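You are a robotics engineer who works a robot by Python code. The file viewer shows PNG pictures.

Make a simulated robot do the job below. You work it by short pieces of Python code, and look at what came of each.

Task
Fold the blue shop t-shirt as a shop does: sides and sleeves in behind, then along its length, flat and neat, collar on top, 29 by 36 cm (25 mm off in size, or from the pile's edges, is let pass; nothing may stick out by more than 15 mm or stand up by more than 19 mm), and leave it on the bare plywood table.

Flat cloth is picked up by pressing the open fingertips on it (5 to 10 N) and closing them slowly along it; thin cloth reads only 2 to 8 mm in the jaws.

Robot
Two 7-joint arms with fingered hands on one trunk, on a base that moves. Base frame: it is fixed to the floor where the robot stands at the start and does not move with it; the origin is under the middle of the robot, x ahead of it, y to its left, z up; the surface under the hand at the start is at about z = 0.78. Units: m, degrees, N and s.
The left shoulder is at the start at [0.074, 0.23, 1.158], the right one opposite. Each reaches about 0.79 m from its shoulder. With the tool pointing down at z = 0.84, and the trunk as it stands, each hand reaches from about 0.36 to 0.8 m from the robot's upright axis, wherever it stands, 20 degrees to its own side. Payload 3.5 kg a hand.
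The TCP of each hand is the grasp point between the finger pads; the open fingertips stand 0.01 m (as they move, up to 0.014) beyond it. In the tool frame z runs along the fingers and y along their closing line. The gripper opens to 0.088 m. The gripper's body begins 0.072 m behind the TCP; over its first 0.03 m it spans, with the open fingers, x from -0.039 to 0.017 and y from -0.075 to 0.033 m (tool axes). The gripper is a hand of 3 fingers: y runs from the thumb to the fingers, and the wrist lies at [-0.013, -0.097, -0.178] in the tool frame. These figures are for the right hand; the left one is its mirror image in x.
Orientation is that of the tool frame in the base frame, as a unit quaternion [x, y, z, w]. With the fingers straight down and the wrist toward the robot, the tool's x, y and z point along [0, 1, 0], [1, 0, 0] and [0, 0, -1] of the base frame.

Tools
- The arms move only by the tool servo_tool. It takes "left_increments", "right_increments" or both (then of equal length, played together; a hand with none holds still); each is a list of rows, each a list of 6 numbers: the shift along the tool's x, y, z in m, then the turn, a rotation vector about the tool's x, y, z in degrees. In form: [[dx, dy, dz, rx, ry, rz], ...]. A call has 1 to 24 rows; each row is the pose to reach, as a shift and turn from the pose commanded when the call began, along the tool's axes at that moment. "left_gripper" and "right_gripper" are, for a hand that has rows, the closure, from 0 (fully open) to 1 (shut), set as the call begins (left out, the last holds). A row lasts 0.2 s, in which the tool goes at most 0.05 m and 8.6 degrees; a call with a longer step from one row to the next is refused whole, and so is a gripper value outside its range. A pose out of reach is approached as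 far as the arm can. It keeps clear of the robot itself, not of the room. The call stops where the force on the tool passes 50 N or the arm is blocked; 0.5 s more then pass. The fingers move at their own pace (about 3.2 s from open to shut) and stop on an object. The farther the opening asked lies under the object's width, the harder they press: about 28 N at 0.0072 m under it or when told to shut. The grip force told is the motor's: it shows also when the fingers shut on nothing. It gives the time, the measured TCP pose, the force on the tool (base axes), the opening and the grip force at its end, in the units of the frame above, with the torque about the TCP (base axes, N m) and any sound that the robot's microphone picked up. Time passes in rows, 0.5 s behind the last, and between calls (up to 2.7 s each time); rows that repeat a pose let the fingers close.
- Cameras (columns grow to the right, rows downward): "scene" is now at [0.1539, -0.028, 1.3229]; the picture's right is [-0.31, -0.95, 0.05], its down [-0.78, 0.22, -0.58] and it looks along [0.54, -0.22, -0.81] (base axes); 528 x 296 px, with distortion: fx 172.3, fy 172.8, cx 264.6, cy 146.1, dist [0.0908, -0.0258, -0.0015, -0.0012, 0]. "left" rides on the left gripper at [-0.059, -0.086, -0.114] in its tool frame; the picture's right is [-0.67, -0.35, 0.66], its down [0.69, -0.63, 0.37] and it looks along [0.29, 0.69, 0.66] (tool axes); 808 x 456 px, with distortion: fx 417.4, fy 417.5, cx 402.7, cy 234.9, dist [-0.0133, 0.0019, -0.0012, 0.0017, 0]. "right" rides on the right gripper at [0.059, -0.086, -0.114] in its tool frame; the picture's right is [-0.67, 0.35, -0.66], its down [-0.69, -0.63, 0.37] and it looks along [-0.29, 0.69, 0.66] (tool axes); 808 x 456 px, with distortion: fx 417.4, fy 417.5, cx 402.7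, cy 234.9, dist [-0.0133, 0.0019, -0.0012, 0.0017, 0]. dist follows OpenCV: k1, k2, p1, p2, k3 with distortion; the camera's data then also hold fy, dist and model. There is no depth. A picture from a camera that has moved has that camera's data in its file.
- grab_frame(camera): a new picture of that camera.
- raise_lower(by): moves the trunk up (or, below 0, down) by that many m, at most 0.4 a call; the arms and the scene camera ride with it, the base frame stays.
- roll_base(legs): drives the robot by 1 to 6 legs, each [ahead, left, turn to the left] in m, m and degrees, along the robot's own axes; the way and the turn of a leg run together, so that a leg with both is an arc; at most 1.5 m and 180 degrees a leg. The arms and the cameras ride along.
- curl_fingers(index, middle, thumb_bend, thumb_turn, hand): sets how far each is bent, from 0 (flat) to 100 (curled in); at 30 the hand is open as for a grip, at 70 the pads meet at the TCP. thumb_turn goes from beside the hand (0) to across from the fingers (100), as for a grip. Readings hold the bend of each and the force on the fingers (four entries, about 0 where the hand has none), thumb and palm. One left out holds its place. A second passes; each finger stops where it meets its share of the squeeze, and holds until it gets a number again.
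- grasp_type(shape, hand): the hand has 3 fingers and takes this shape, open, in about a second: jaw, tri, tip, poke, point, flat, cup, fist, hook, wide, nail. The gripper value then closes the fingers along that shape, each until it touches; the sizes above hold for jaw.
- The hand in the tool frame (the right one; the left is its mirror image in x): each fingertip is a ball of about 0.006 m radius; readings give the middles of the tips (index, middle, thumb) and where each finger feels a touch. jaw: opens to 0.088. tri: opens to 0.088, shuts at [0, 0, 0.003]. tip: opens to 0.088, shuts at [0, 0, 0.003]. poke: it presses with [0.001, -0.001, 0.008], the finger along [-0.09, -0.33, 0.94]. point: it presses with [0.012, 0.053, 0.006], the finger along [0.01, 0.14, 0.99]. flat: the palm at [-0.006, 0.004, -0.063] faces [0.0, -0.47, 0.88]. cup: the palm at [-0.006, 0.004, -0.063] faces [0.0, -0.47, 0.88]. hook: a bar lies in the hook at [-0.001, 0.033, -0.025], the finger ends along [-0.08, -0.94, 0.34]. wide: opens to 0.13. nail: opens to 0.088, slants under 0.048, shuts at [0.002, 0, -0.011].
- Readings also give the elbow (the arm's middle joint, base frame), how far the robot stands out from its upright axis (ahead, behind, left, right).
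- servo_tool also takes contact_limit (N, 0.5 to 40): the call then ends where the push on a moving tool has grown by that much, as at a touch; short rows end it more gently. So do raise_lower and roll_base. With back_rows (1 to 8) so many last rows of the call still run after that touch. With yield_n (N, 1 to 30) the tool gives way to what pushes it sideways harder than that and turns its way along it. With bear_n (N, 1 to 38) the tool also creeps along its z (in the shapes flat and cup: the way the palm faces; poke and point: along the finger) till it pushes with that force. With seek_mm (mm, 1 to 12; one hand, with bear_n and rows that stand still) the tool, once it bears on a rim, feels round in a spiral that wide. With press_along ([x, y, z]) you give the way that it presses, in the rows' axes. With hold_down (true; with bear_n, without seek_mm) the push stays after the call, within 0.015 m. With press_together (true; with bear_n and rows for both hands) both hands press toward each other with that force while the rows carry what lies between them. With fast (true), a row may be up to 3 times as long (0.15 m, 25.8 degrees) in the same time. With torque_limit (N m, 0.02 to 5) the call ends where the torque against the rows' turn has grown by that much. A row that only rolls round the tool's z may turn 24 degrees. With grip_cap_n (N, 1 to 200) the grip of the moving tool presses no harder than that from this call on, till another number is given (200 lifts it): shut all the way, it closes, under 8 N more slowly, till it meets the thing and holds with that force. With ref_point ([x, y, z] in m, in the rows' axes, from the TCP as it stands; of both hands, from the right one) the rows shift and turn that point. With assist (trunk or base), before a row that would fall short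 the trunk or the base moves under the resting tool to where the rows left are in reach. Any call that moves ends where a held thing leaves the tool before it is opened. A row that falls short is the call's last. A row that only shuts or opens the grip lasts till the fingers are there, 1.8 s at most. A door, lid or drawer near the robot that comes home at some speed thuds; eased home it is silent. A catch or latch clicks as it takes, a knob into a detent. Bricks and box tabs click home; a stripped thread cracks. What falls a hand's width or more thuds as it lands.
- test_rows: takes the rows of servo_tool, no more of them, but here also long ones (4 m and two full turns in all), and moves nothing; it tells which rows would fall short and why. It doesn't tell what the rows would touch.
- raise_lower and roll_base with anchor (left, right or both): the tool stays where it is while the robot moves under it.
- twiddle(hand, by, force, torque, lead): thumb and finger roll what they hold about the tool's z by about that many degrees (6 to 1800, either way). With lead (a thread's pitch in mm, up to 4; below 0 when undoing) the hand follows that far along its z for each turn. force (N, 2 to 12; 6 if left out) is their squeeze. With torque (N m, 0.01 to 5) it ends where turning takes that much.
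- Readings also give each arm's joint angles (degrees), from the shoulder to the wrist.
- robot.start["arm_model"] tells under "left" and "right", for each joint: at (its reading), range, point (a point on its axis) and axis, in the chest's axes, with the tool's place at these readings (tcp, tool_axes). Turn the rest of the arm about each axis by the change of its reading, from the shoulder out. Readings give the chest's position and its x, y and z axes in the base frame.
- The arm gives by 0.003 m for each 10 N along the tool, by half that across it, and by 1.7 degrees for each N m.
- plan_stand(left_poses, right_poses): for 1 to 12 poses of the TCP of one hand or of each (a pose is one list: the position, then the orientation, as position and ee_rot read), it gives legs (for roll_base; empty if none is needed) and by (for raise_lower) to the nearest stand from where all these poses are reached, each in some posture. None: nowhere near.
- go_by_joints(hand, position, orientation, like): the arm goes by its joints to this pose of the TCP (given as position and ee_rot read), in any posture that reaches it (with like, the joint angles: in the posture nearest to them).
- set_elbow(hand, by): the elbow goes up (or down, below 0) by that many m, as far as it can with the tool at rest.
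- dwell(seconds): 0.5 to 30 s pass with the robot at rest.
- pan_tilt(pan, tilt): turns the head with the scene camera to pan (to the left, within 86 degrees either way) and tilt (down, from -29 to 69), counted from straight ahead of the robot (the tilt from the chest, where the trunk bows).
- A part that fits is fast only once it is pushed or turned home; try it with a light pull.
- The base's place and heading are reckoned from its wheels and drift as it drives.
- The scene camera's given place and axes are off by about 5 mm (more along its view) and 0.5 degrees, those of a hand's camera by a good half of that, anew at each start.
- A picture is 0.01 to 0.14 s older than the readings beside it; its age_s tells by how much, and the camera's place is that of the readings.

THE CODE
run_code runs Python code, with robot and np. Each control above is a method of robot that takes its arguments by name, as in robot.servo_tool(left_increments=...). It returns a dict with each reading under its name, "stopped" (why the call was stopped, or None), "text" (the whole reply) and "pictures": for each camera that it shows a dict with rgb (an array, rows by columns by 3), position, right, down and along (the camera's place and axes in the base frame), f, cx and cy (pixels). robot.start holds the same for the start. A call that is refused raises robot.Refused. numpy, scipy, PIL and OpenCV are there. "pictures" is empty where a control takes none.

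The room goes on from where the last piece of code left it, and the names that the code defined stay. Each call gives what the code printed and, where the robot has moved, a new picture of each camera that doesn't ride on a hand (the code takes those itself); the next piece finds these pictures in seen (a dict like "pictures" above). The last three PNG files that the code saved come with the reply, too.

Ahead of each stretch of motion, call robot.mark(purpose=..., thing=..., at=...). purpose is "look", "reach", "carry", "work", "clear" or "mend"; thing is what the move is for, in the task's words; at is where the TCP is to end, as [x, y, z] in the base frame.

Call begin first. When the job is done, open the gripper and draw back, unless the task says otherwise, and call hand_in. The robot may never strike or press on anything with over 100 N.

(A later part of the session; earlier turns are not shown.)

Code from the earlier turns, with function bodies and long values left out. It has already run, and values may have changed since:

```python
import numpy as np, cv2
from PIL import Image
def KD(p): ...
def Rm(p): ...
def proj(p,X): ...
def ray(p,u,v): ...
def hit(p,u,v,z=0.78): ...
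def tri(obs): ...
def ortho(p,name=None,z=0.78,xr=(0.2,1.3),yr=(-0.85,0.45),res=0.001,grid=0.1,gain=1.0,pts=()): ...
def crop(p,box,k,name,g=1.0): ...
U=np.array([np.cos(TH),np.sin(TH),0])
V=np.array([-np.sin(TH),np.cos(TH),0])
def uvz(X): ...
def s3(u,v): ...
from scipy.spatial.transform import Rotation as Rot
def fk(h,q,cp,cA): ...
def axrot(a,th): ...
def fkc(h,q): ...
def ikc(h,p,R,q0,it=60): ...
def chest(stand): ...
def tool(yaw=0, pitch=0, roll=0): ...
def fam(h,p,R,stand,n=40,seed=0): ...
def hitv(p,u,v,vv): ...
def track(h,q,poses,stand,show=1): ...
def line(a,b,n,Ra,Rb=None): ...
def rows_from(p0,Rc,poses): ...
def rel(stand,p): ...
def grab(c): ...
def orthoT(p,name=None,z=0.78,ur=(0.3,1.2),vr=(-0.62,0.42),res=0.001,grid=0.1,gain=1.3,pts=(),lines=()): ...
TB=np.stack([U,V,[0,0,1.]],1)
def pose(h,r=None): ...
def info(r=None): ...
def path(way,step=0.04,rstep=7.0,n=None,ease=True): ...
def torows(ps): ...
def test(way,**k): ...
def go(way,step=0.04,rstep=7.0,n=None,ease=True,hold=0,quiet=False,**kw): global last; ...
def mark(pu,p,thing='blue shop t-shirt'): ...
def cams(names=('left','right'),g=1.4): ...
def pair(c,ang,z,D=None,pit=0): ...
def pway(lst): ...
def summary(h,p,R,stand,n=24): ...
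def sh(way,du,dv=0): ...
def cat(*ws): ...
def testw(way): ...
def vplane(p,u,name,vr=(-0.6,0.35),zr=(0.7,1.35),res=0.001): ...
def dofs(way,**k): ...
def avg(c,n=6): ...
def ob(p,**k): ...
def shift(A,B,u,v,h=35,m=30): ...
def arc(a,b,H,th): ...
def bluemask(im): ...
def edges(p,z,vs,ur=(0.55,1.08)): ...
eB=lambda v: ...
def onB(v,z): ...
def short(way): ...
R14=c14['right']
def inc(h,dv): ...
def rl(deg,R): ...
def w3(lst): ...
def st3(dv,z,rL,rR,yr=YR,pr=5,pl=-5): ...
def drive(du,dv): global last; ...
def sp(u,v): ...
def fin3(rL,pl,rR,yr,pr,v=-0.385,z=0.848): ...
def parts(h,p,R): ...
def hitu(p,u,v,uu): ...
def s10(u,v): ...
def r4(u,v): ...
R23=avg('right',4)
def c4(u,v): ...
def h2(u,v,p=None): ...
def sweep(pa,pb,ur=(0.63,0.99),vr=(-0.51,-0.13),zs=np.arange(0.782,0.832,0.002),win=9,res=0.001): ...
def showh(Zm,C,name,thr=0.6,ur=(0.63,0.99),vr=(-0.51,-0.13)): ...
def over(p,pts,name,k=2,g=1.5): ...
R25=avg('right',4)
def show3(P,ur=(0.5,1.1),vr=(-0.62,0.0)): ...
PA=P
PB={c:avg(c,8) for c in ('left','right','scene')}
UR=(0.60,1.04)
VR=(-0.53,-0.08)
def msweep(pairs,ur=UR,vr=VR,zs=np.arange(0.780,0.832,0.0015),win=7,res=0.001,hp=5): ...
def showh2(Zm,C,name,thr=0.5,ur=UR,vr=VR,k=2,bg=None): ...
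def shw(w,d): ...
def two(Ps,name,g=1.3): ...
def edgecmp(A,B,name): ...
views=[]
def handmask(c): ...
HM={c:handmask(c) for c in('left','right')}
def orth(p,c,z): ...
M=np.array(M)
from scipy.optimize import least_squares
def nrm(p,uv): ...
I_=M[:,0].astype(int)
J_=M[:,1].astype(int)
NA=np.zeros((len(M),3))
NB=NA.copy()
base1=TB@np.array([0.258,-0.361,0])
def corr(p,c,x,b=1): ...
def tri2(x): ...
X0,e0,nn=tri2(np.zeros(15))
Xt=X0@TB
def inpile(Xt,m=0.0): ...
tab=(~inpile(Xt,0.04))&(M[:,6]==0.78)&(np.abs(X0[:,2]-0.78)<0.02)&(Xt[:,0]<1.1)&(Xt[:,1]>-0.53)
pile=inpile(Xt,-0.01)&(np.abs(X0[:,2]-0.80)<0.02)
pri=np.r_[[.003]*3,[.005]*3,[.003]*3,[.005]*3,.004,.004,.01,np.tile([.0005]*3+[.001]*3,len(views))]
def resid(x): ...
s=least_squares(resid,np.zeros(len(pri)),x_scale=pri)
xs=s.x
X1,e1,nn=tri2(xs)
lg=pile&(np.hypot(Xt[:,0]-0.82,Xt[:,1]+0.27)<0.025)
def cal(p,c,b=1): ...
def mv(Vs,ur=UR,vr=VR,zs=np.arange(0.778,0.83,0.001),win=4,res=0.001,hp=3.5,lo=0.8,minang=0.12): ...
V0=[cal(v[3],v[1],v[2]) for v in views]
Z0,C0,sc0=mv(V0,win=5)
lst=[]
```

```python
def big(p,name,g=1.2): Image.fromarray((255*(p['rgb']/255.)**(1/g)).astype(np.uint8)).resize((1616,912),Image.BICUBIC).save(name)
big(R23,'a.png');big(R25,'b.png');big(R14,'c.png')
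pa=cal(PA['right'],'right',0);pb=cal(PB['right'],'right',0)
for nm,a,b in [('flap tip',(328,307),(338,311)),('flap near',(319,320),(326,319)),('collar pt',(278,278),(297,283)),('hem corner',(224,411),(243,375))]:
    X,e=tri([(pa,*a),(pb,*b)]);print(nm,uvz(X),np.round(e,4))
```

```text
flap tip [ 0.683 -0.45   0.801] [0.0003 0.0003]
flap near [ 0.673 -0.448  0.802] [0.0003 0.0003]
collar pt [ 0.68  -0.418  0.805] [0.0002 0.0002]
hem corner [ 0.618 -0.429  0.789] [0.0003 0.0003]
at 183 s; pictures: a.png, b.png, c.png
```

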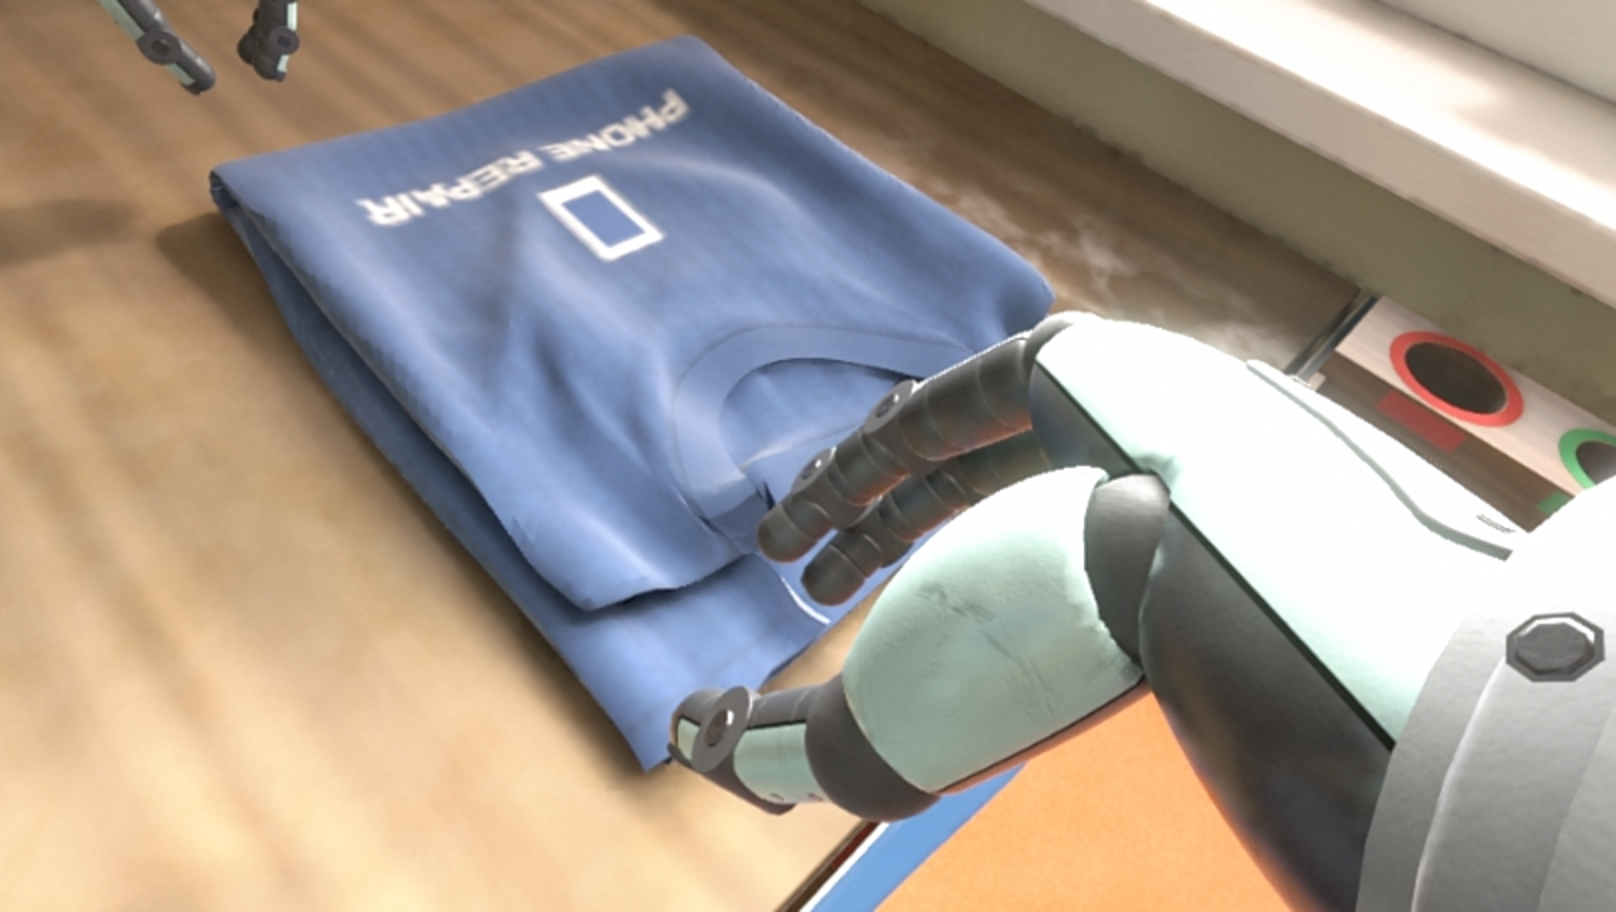

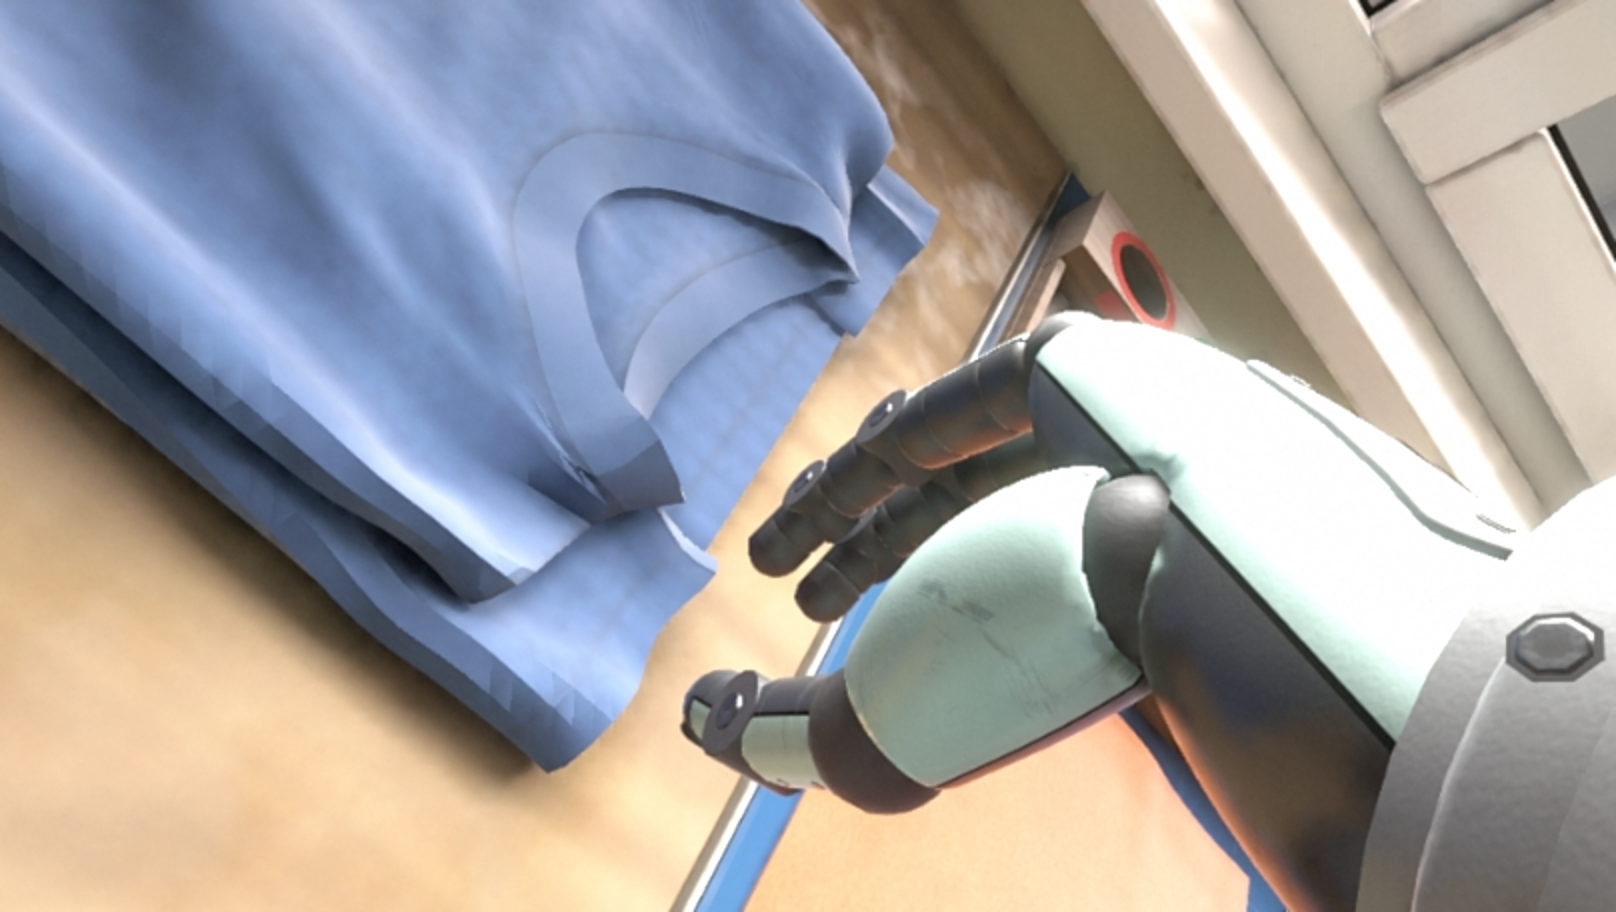

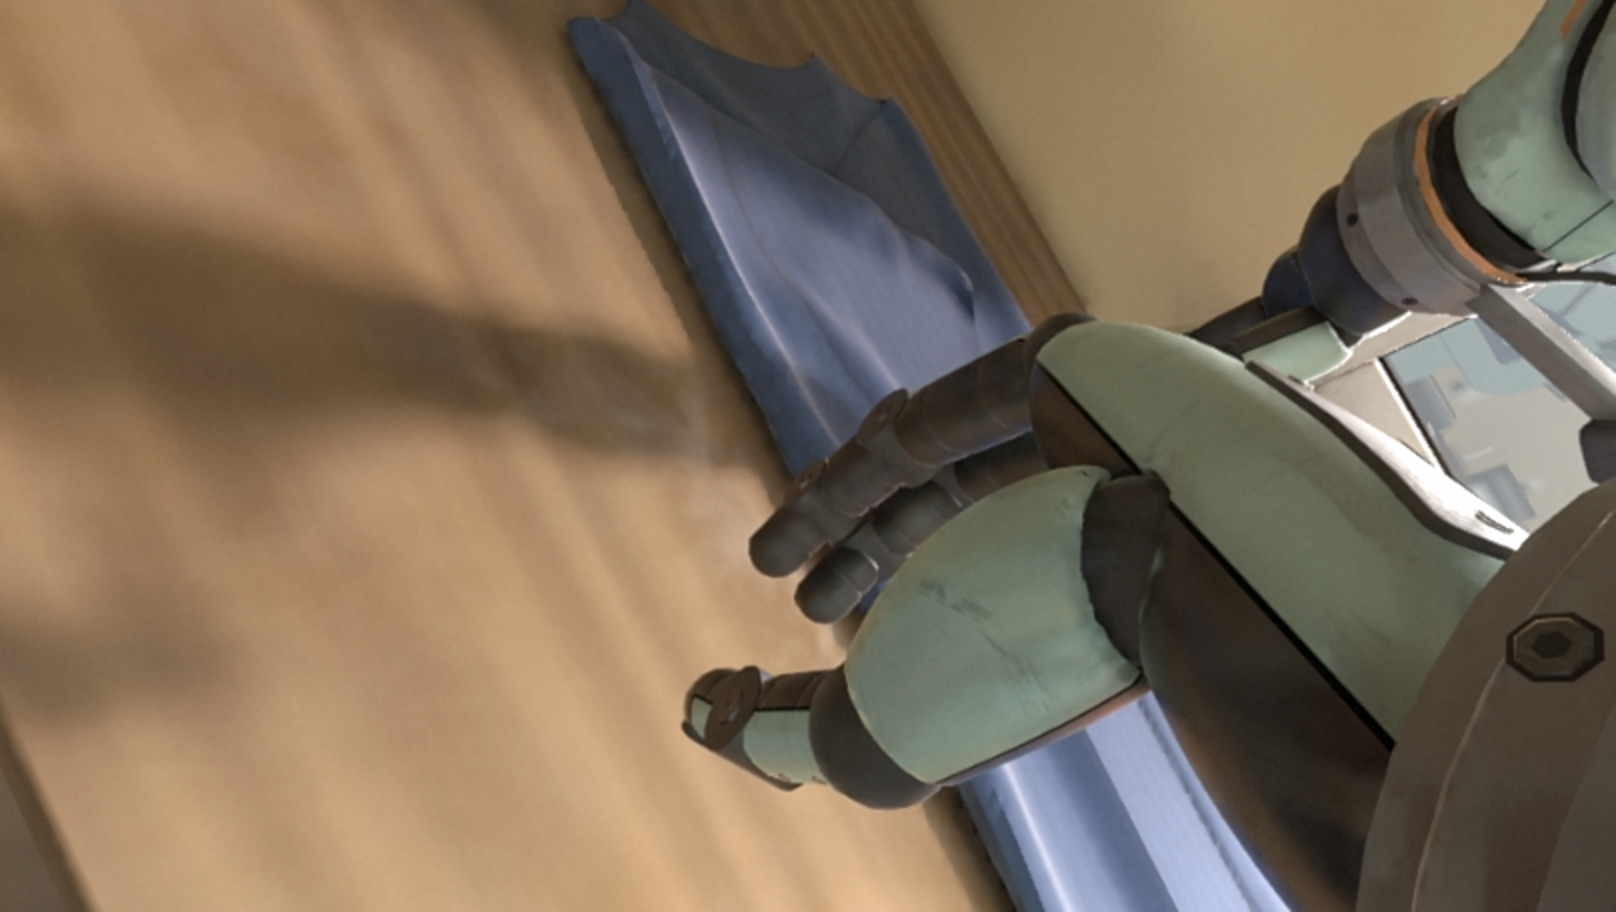

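```python
RRt=tool(68,0,-22);RLt=tool(-108,0,0)
pR=np.array([0.926,-0.322]);pL=np.array([0.724,-0.172])
w={'left':[([0.85,-0.19,0.87],tool(-104,0,14)),([*pL,0.85],RLt)],'right':[([0.908,-0.375,0.852],tool(68,0,-17)),([*pR,0.85],RRt)]}
dn={'left':[([*pL,0.794],RLt)],'right':[([*pR,0.795],RRt)]}
print(short(cat(w,dn)));print(parts('left',*dn['left'][0]),parts('right',*dn['right'][0]))
```

```text
every row is in reach
{'cam': [0.694, -0.072, 0.908], 'wrist': [0.766, -0.084, 0.972], 'j6': [0.777, -0.052, 1.016], 'knuck': [0.69, -0.213, 0.854], 'knuck2': [0.767, -0.165, 0.884], 'th': [0.733, -0.143, 0.791], 'fi': [0.723, -0.203, 0.791]} {'cam': [0.803, -0.365, 0.879], 'wrist': [0.839, -0.391, 0.965], 'j6': [0.811, -0.416, 1.006], 'knuck': [0.907, -0.26, 0.843], 'knuck2': [0.921, -0.341, 0.893], 'th': [0.916, -0.35, 0.792], 'fi': [0.946, -0.298, 0.796]}
at 183 s; pictures: scene
```

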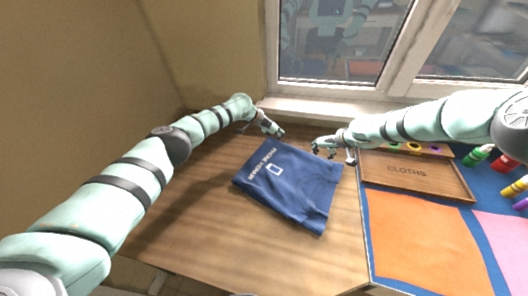

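```python
pR=np.array([0.923,-0.322])
mark('work',[*pR,0.797])
w={'left':[([0.85,-0.19,0.87],tool(-104,0,14)),([*pL,0.85],RLt)],'right':[([0.908,-0.375,0.852],tool(68,0,-17)),([*pR,0.85],RRt)]}
dofs(w,step=0.04,quiet=True)
J0={c:avg(c,6) for c in ('left','right')}
def pat(targets,zs,hold=3,step=0.016):
    dn={h:[([*p,zs[h]+0.012],R),([*p,zs[h]],R)] for h,(p,R) in targets.items()}
    dofs(dn,step=step,hold=hold)
pat({'left':(pL,RLt),'right':(pR,RRt)},{'left':0.794,'right':0.7945})
J1={c:avg(c,2) for c in ('left','right')}
two([J0,J1],'a.png')
```

```text
t 187.4 stopped None base [ 0.258 -0.361] -1.2 chest z 1.1285
left [ 0.7231 -0.1719  0.7973] ypr [-108.2   -0.     0. ] F [-1.6 -0.1  9.2] w 0.0352 gf 0.0 [0.0, 0.0, 0.0, 0.0, 0.0, 0.1] el [0.554 0.082 1.082] q [ 69.  63. -77.  91. 140. -68. -63.]
right [ 0.9231 -0.3216  0.7983] ypr [ 68.1   0.8 -22.1] F [ 0.  -2.1  8. ] w 0.0348 gf 0.0 [0.0, 0.0, 0.1, 0.0, 0.1, 0.0] el [ 0.622 -0.504  1.129] q [ 106.    5. -146.   44. -154.  -13.  -83.]
at 187 s; pictures: scene, a.png
```

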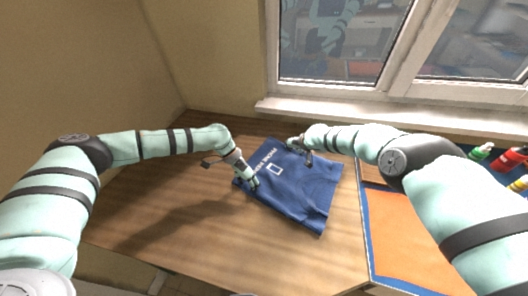

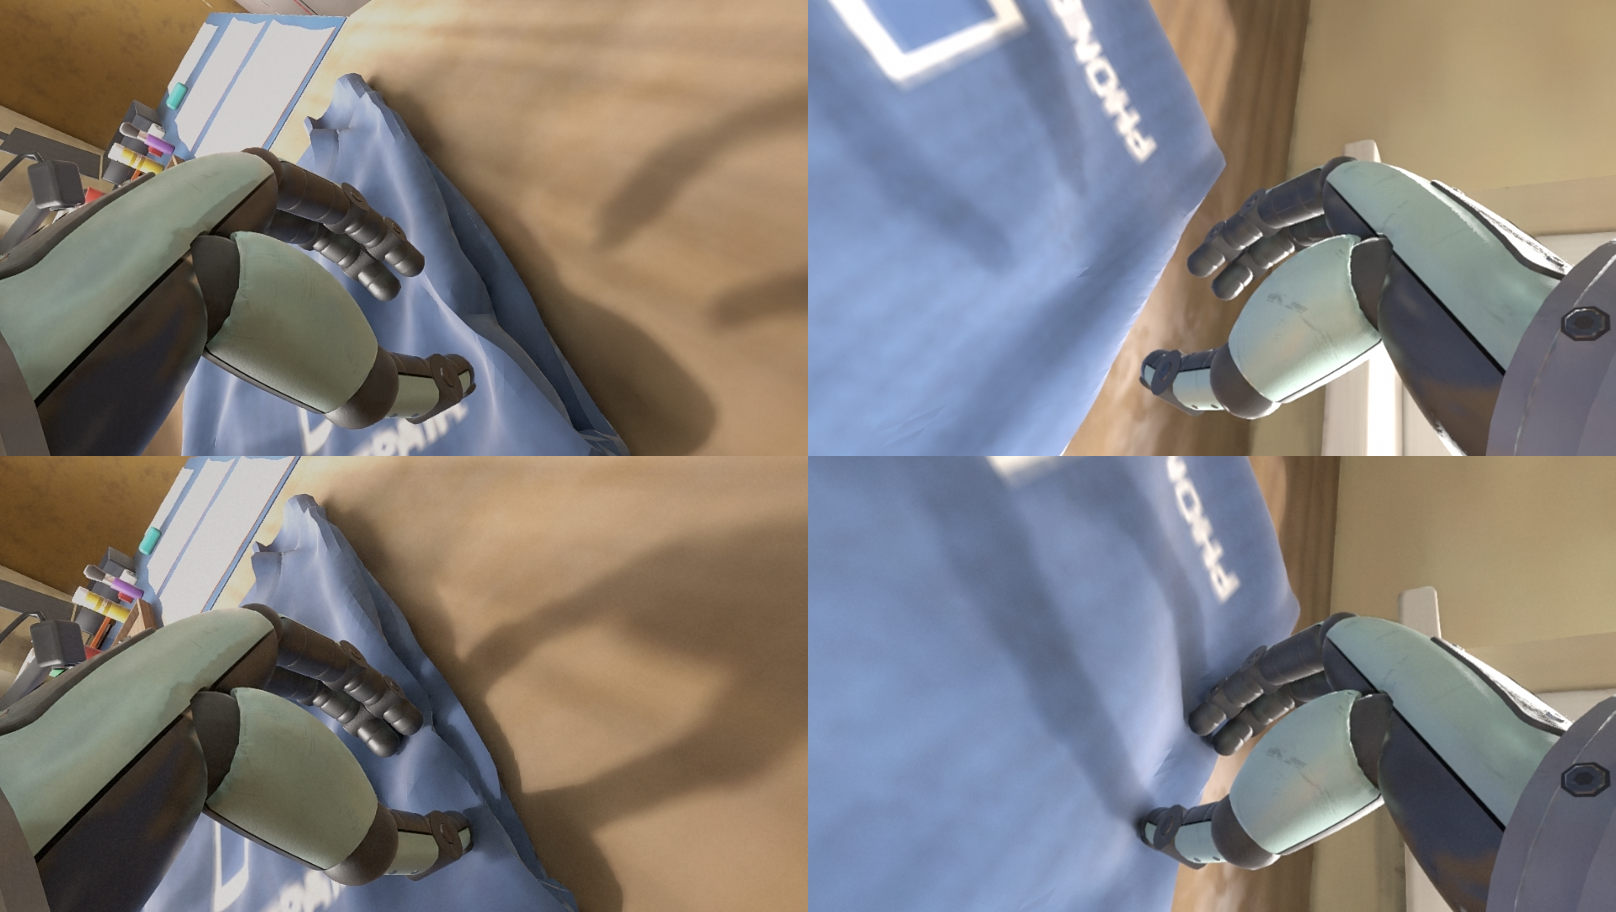

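```python
dofs({'left':[([*pL,0.85],RLt)],'right':[([*pR,0.85],RRt)]},step=0.02)
J2={c:avg(c,6) for c in ('left','right')}
two([J0,J2],'a.png');edgecmp(J0,J2,'b.png')
```

```text
t 189.0 stopped None base [ 0.258 -0.361] -1.2 chest z 1.1285
left [ 0.7244 -0.1721  0.847 ] ypr [-108.2   -0.1   -0.1] F [ 1.5 -0.5 -0.5] w 0.0348 gf 0.1 [0.0, 0.0, 0.0, 0.0, 0.1, 0.1] el [0.551 0.09  1.114] q [ 74.  67. -77.  96. 143. -71. -58.]
right [ 0.9231 -0.3227  0.8464] ypr [ 67.7  -0.7 -21.9] F [-0.8 -1.7 -1.7] w 0.035 gf 0.1 [0.1, 0.0, 0.1, 0.0, 0.0, 0.1] el [ 0.619 -0.502  1.179] q [ 115.    7. -147.   52. -155.  -14.  -76.]
at 189 s; pictures: scene, a.png, b.png
```

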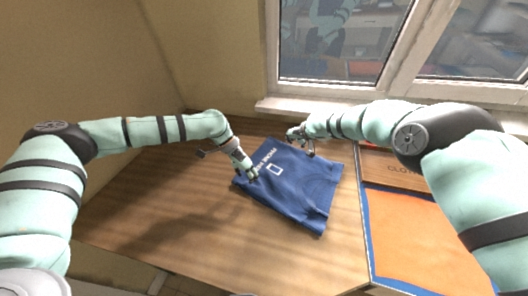

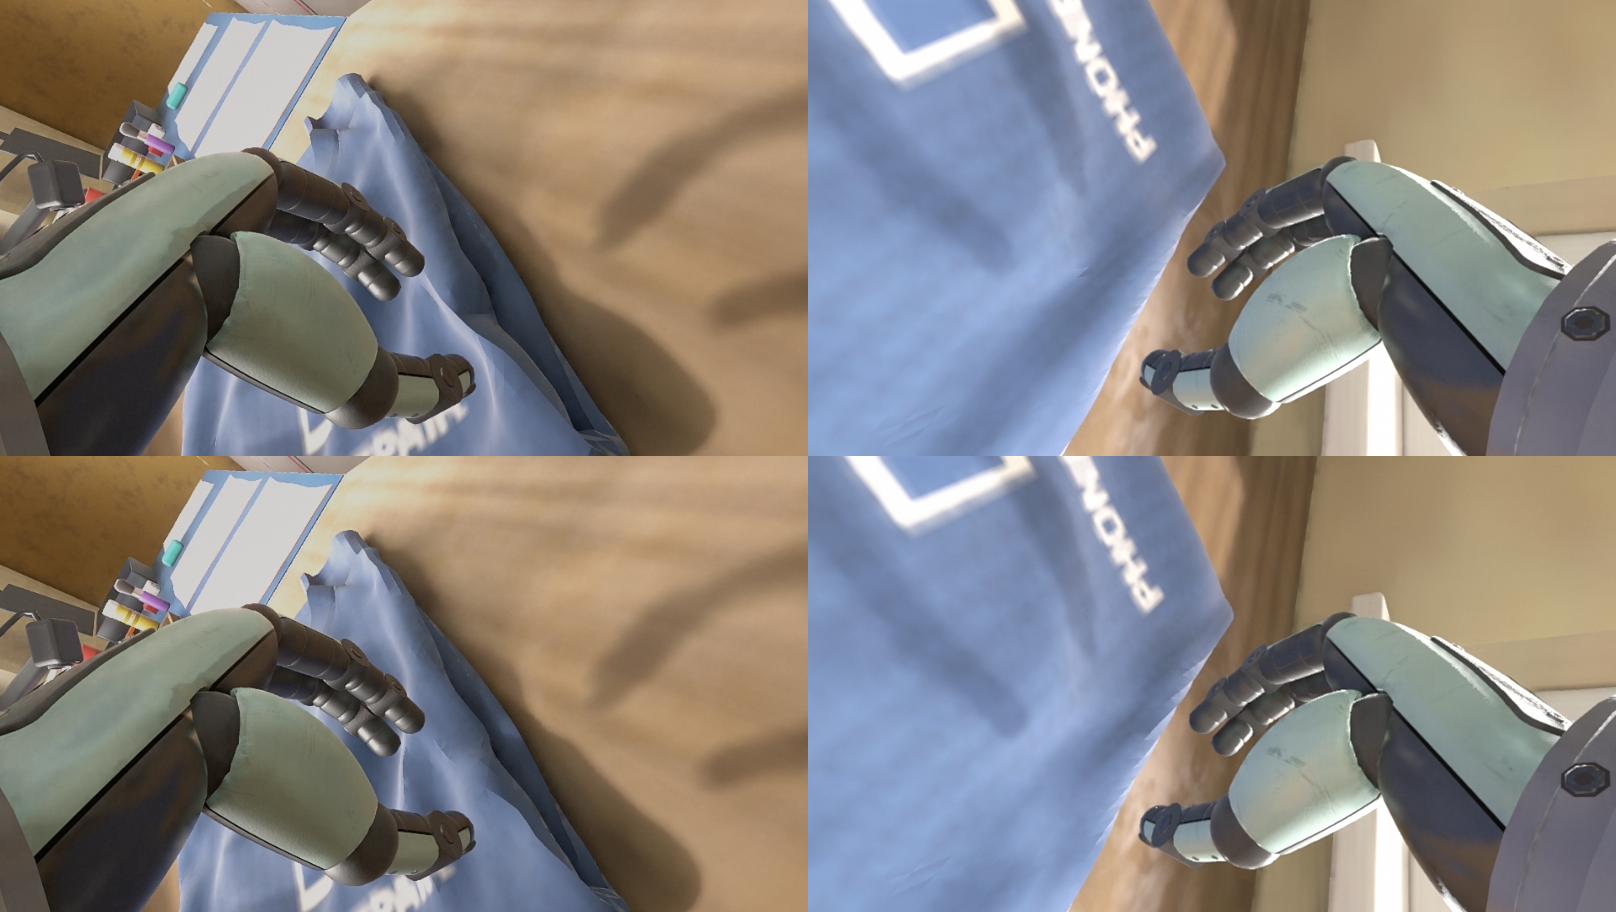

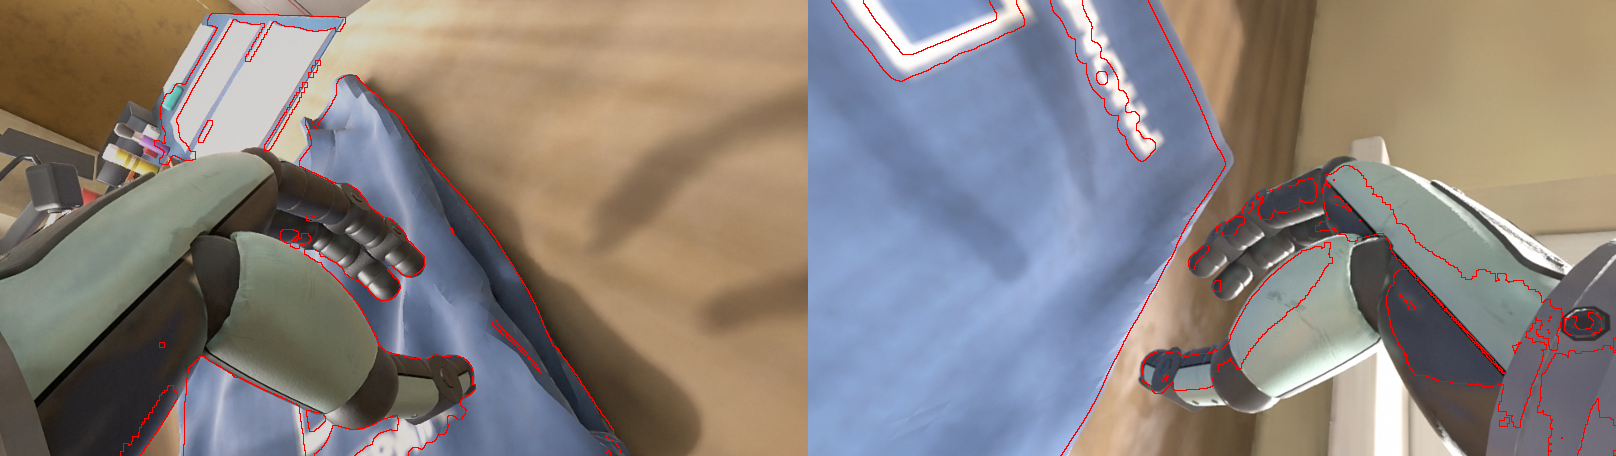

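```python
mark('reach',[0.68,-0.44,0.86])
w={'left':[([0.765,-0.21,0.88],tool(-100,0,10))],'right':[([0.875,-0.40,0.885],tool(62,0,-8))]}
dofs(w,step=0.035,quiet=True)
K0={c:avg(c,8) for c in ('left','right')}
w={'left':[([0.768,-0.25,0.865],tool(-120,0,5))],'right':[([0.79,-0.45,0.895],tool(45,-3,5))]}
dofs(w,step=0.035)
K1={c:avg(c,8) for c in ('left','right')}
V1=[cal(S[c],c) for S in (J2,K0,K1) for c in ('left','right')]
Z1,C1,sc1=mv(V1,win=5);showh2(Z1,C1,'a.png',thr=0.15);two([K0,K1],'b.png')
```

```text
t 192.6 stopped None base [ 0.258 -0.361] -1.2 chest z 1.1286
left [ 0.7685 -0.2505  0.865 ] ypr [-119.4   -0.     5.1] F [ 0.6 -0.6  0.8] w 0.0348 gf 0.0 [0.1, 0.0, 0.0, 0.0, 0.0, 0.0] el [0.601 0.025 1.101] q [ 80.  52. -74.  83. 144. -78. -62.]
right [ 0.7913 -0.4497  0.8947] ypr [44.9 -2.9  4.9] F [ 0.2 -0.   0.9] w 0.035 gf 0.0 [0.0, 0.0, 0.0, 0.0, 0.0, 0.0] el [ 0.592 -0.637  1.298] q [ 130.   38. -145.   99. -146.   -8.  -74.]
at 193 s; pictures: scene, a.png, b.png
```

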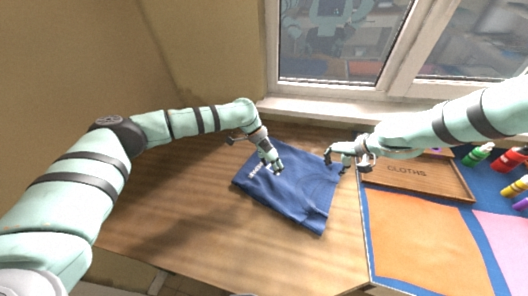

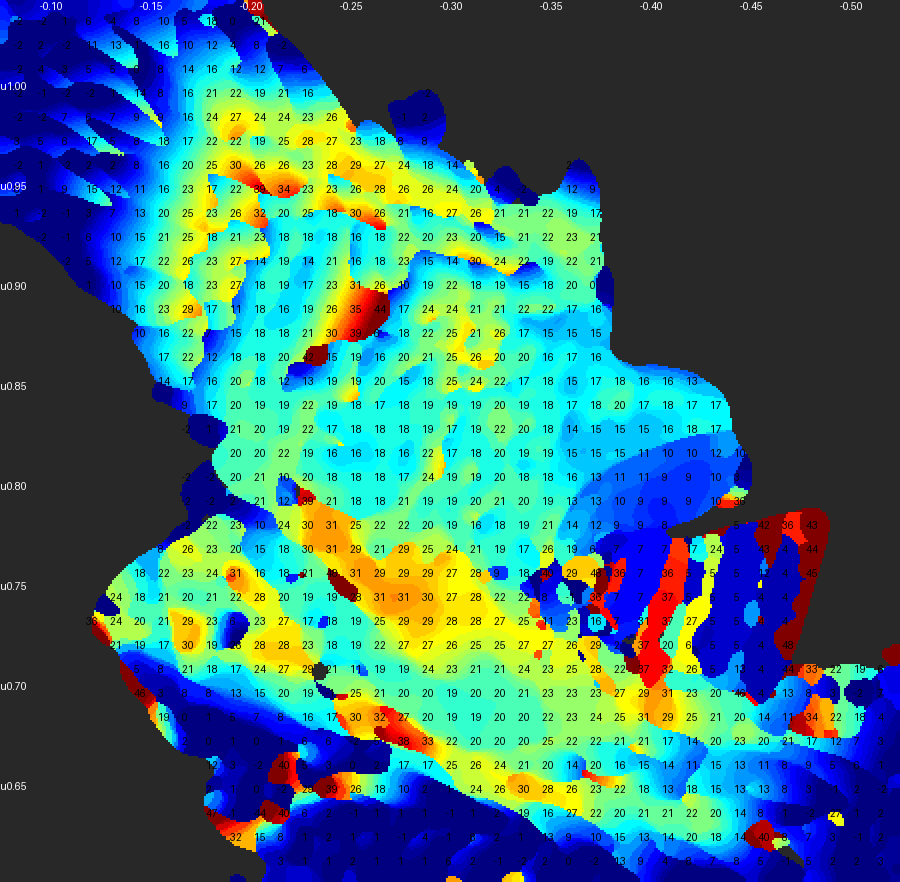

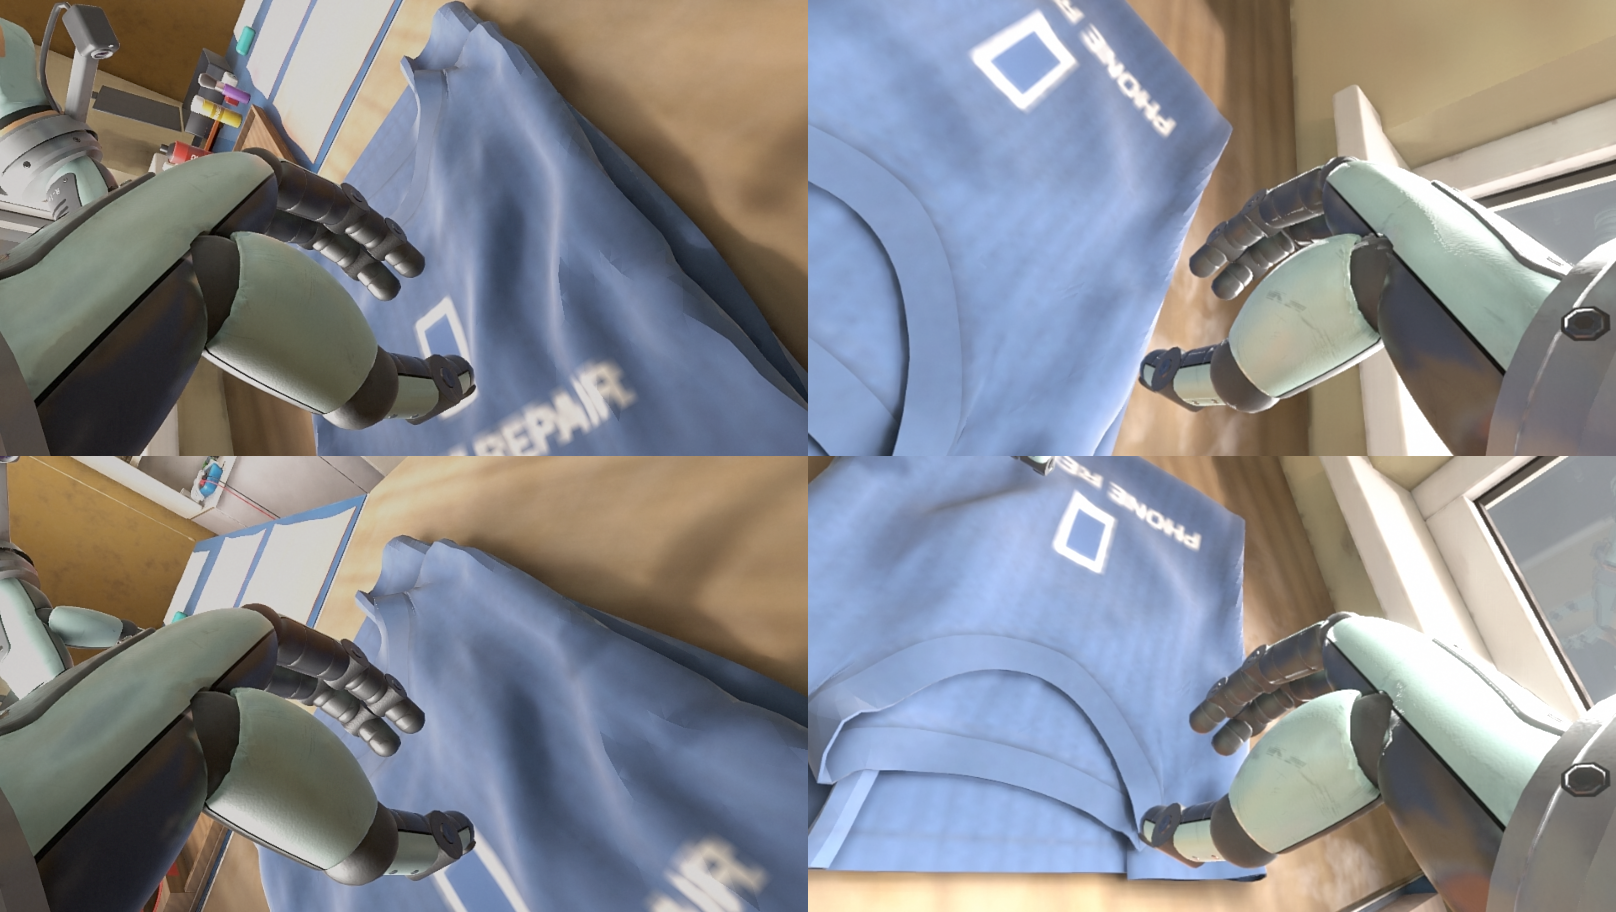

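```python
RLt=tool(-125,0,0);pL=np.array([0.764,-0.256]);RRt=tool(68,7,0)
w={'left':[([*pL,0.845],RLt),([*pL,0.825],RLt)],'right':[([0.72,-0.44,0.87],tool(58,3,0)),([0.677,-0.423,0.828],RRt)]}
dn={'left':[([*pL,0.805],RLt),([*pL,0.7955],RLt),([*pL,0.7955],RLt)],'right':[([0.679,-0.424,0.815],RRt),([0.685,-0.426,0.802],RRt),([0.691,-0.427,0.7935],RRt)]}
print(short(cat(w,dn)));print(parts('left',*dn['left'][-1]),parts('right',*dn['right'][-1]))
```

```text
every row is in reach
{'cam': [0.765, -0.152, 0.91], 'wrist': [0.83, -0.184, 0.973], 'j6': [0.849, -0.157, 1.018], 'knuck': [0.719, -0.285, 0.855], 'knuck2': [0.807, -0.262, 0.886], 'th': [0.781, -0.231, 0.792], 'fi': [0.754, -0.286, 0.792]} {'cam': [0.599, -0.497, 0.896], 'wrist': [0.659, -0.541, 0.958], 'j6': [0.645, -0.577, 0.998], 'knuck': [0.688, -0.38, 0.859], 'knuck2': [0.716, -0.47, 0.88], 'th': [0.68, -0.454, 0.787], 'fi': [0.711, -0.402, 0.794]}
at 193 s; pictures: scene
```

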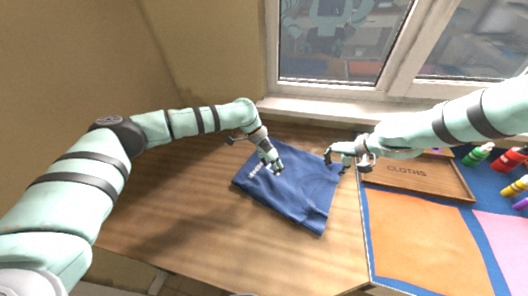

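```python
mark('work',[0.691,-0.427,0.795])
dofs(w,step=0.03,right_gripper=0.75)
L0={c:avg(c,5) for c in ('left','right')}
pr=cal(L0['right'],'right')
R=RRt;pts=[]
for p_ in ([0.679,-0.424,0.815],[0.691,-0.427,0.7935]):
    pts+=[np.array(p_)+R@np.array(t) for t in ([0,-0.017,0.009],[0.005,0.017,0.009],[-0.009,0.017,0.009])]
over(pr,pts+[[0.683,-0.45,0.801],[0.68,-0.418,0.805]],'a.png',g=1.2)
big(L0['left'],'b.png',1.3)
```

```text
t 194.9 stopped None base [ 0.258 -0.361] -1.2 chest z 1.1291
left [ 0.7638 -0.2561  0.8253] ypr [-125.2    0.2    0.1] F [ 0.1 -0.1  0.7] w 0.0348 gf 0.1 [0.1, 0.1, 0.1, 0.0, 0.0, 0.0] el [ 0.613 -0.007  1.083] q [ 80.  45. -78.  73. 148. -85. -67.]
right [ 0.6766 -0.4232  0.8282] ypr [67.8  7.  -0.1] F [-0.1  0.2  1. ] w 0.0236 gf 0.1 [0.0, 0.1, 0.0, 0.1, 0.0, 0.0] el [ 0.586 -0.758  1.171] q [  97.   57. -112.  120. -154.   18. -127.]
at 195 s; pictures: scene, a.png, b.png
```

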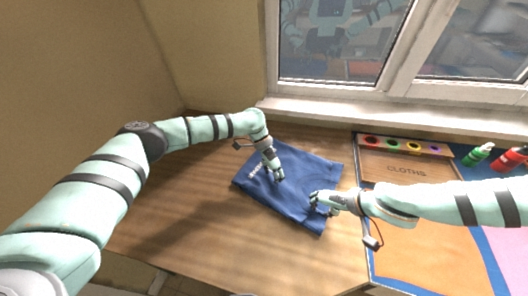

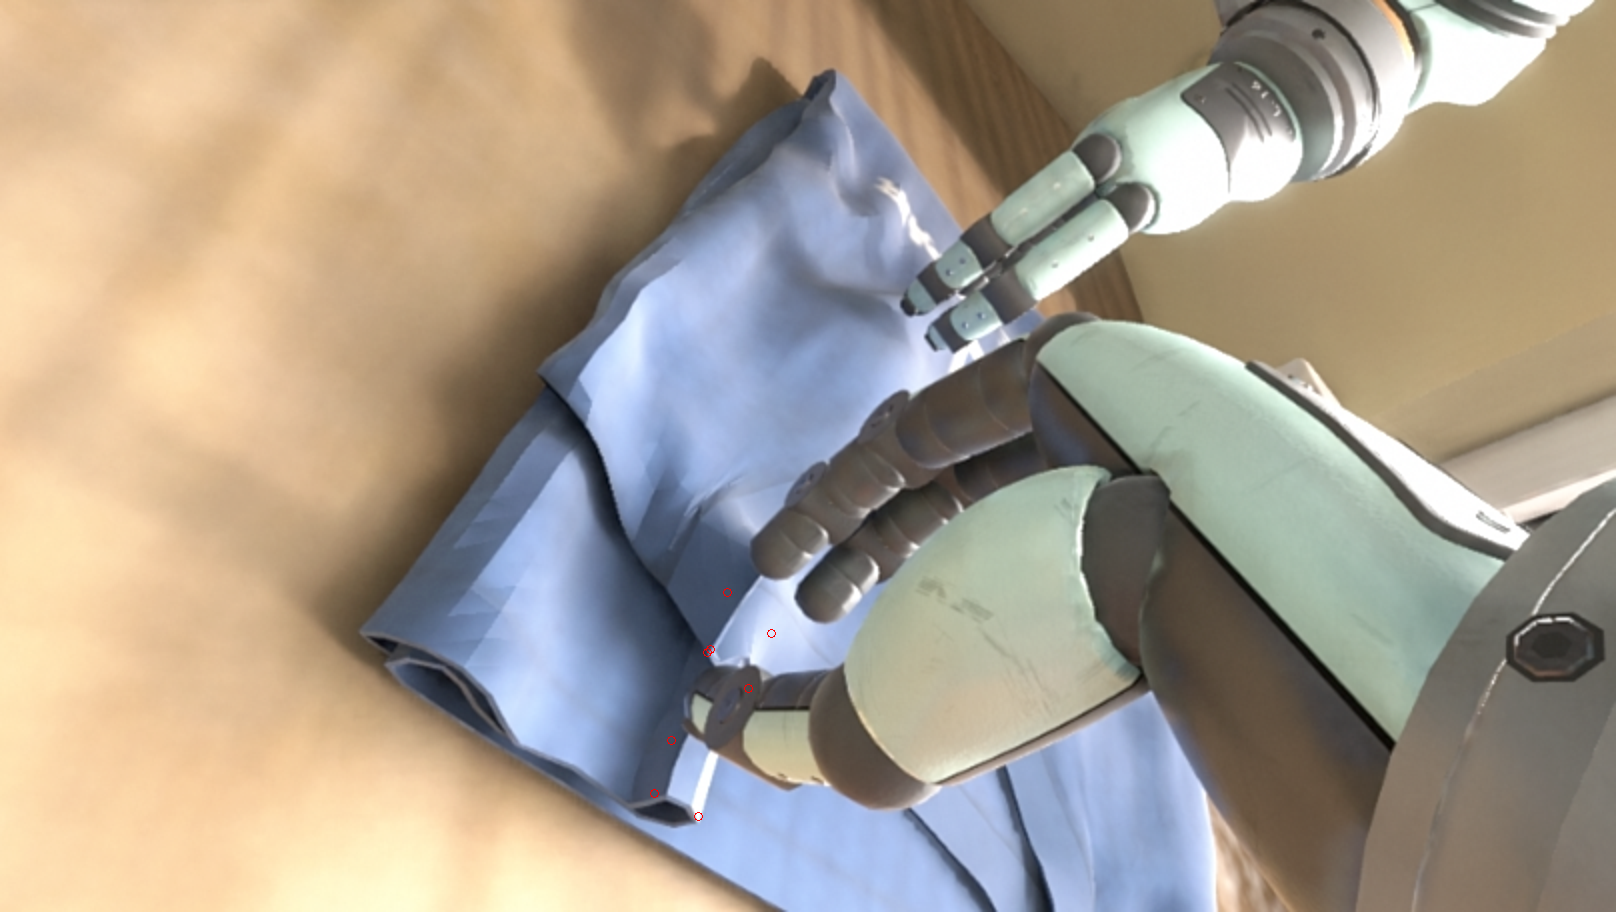

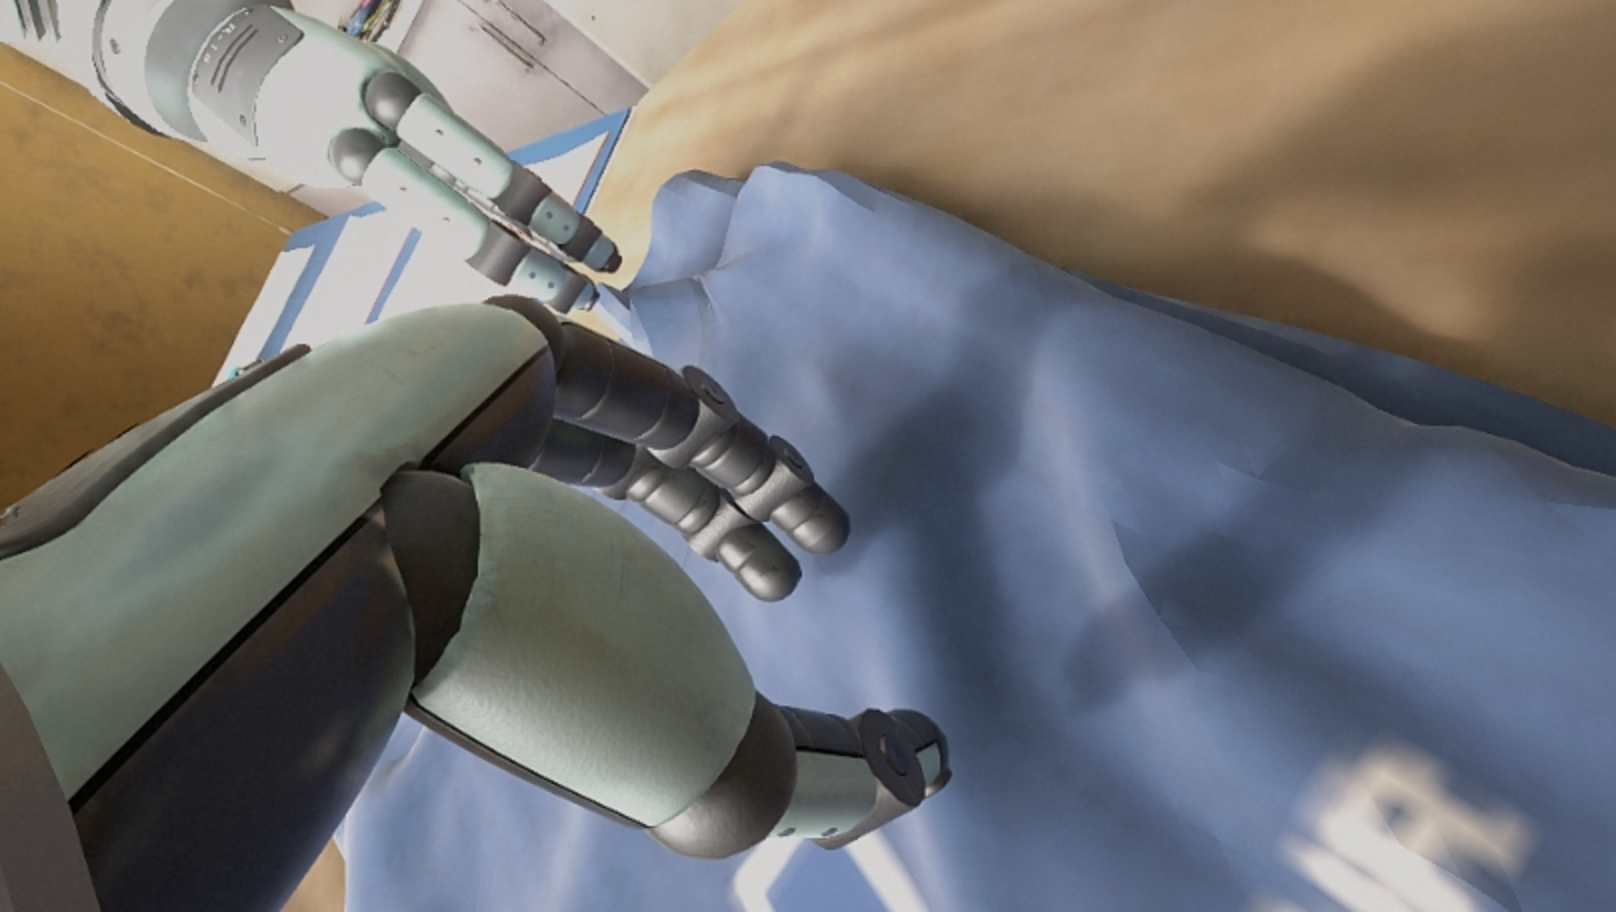

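```python
dn={'left':[([*pL,0.805],RLt),([*pL,0.797],RLt),([*pL,0.7955],RLt)],'right':[([0.680,-0.423,0.815],RRt),([0.687,-0.425,0.802],RRt),([0.692,-0.426,0.7935],RRt)]}
dofs(dn,step=0.009,hold=3)
L1={c:avg(c,2) for c in ('left','right')}
up={'left':[([*pL,0.82],RLt),([0.74,-0.255,0.85],tool(-118))],'right':[([0.692,-0.426,0.815],RRt),([0.68,-0.425,0.845],RRt)]}
dofs(up,step=0.02)
L2={c:avg(c,6) for c in ('left','right')}
two([L1],'a.png');big(L2['right'],'b.png');big(L2['left'],'c.png',1.3)
```

```text
t 197.6 stopped None base [ 0.258 -0.361] -1.2 chest z 1.1295
left [ 0.7631 -0.2558  0.7983] ypr [-124.7    0.2   -0.2] F [ 1.6 -1.   7.8] w 0.0342 gf 0.0 [0.0, 0.0, 0.1, 0.0, 0.0, 0.0] el [ 0.612 -0.014  1.066] q [ 77.  43. -79.  70. 147. -84. -69.]
right [ 0.6913 -0.4259  0.7956] ypr [68.2  6.9  0.1] F [-2.7 -0.1  6.1] w 0.022 gf 0.1 [0.0, 0.0, 0.1, 0.0, 0.1, 0.0] el [ 0.589 -0.756  1.139] q [  91.   54. -110.  113. -147.   15. -136.]
t 199.2 stopped None base [ 0.258 -0.361] -1.2 chest z 1.1294
left [ 0.7408 -0.2541  0.8473] ypr [-118.    -0.5    0.3] F [ 0.8 -0.7  1.2] w 0.0348 gf 0.0 [0.1, 0.1, 0.0, 0.0, 0.1, 0.0] el [0.599 0.025 1.099] q [ 80.  52. -78.  86. 143. -76. -57.]
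right [ 0.681  -0.4252  0.8431] ypr [68.2  6.9 -0.1] F [-0.5 -0.2 -0.7] w 0.0204 gf 0.0 [0.0, 0.1, 0.0, 0.0, 0.0, 0.1] el [ 0.583 -0.762  1.181] q [  99.   58. -112.  120. -143.   17. -136.]
at 199 s; pictures: scene, a.png, b.png, c.png
```

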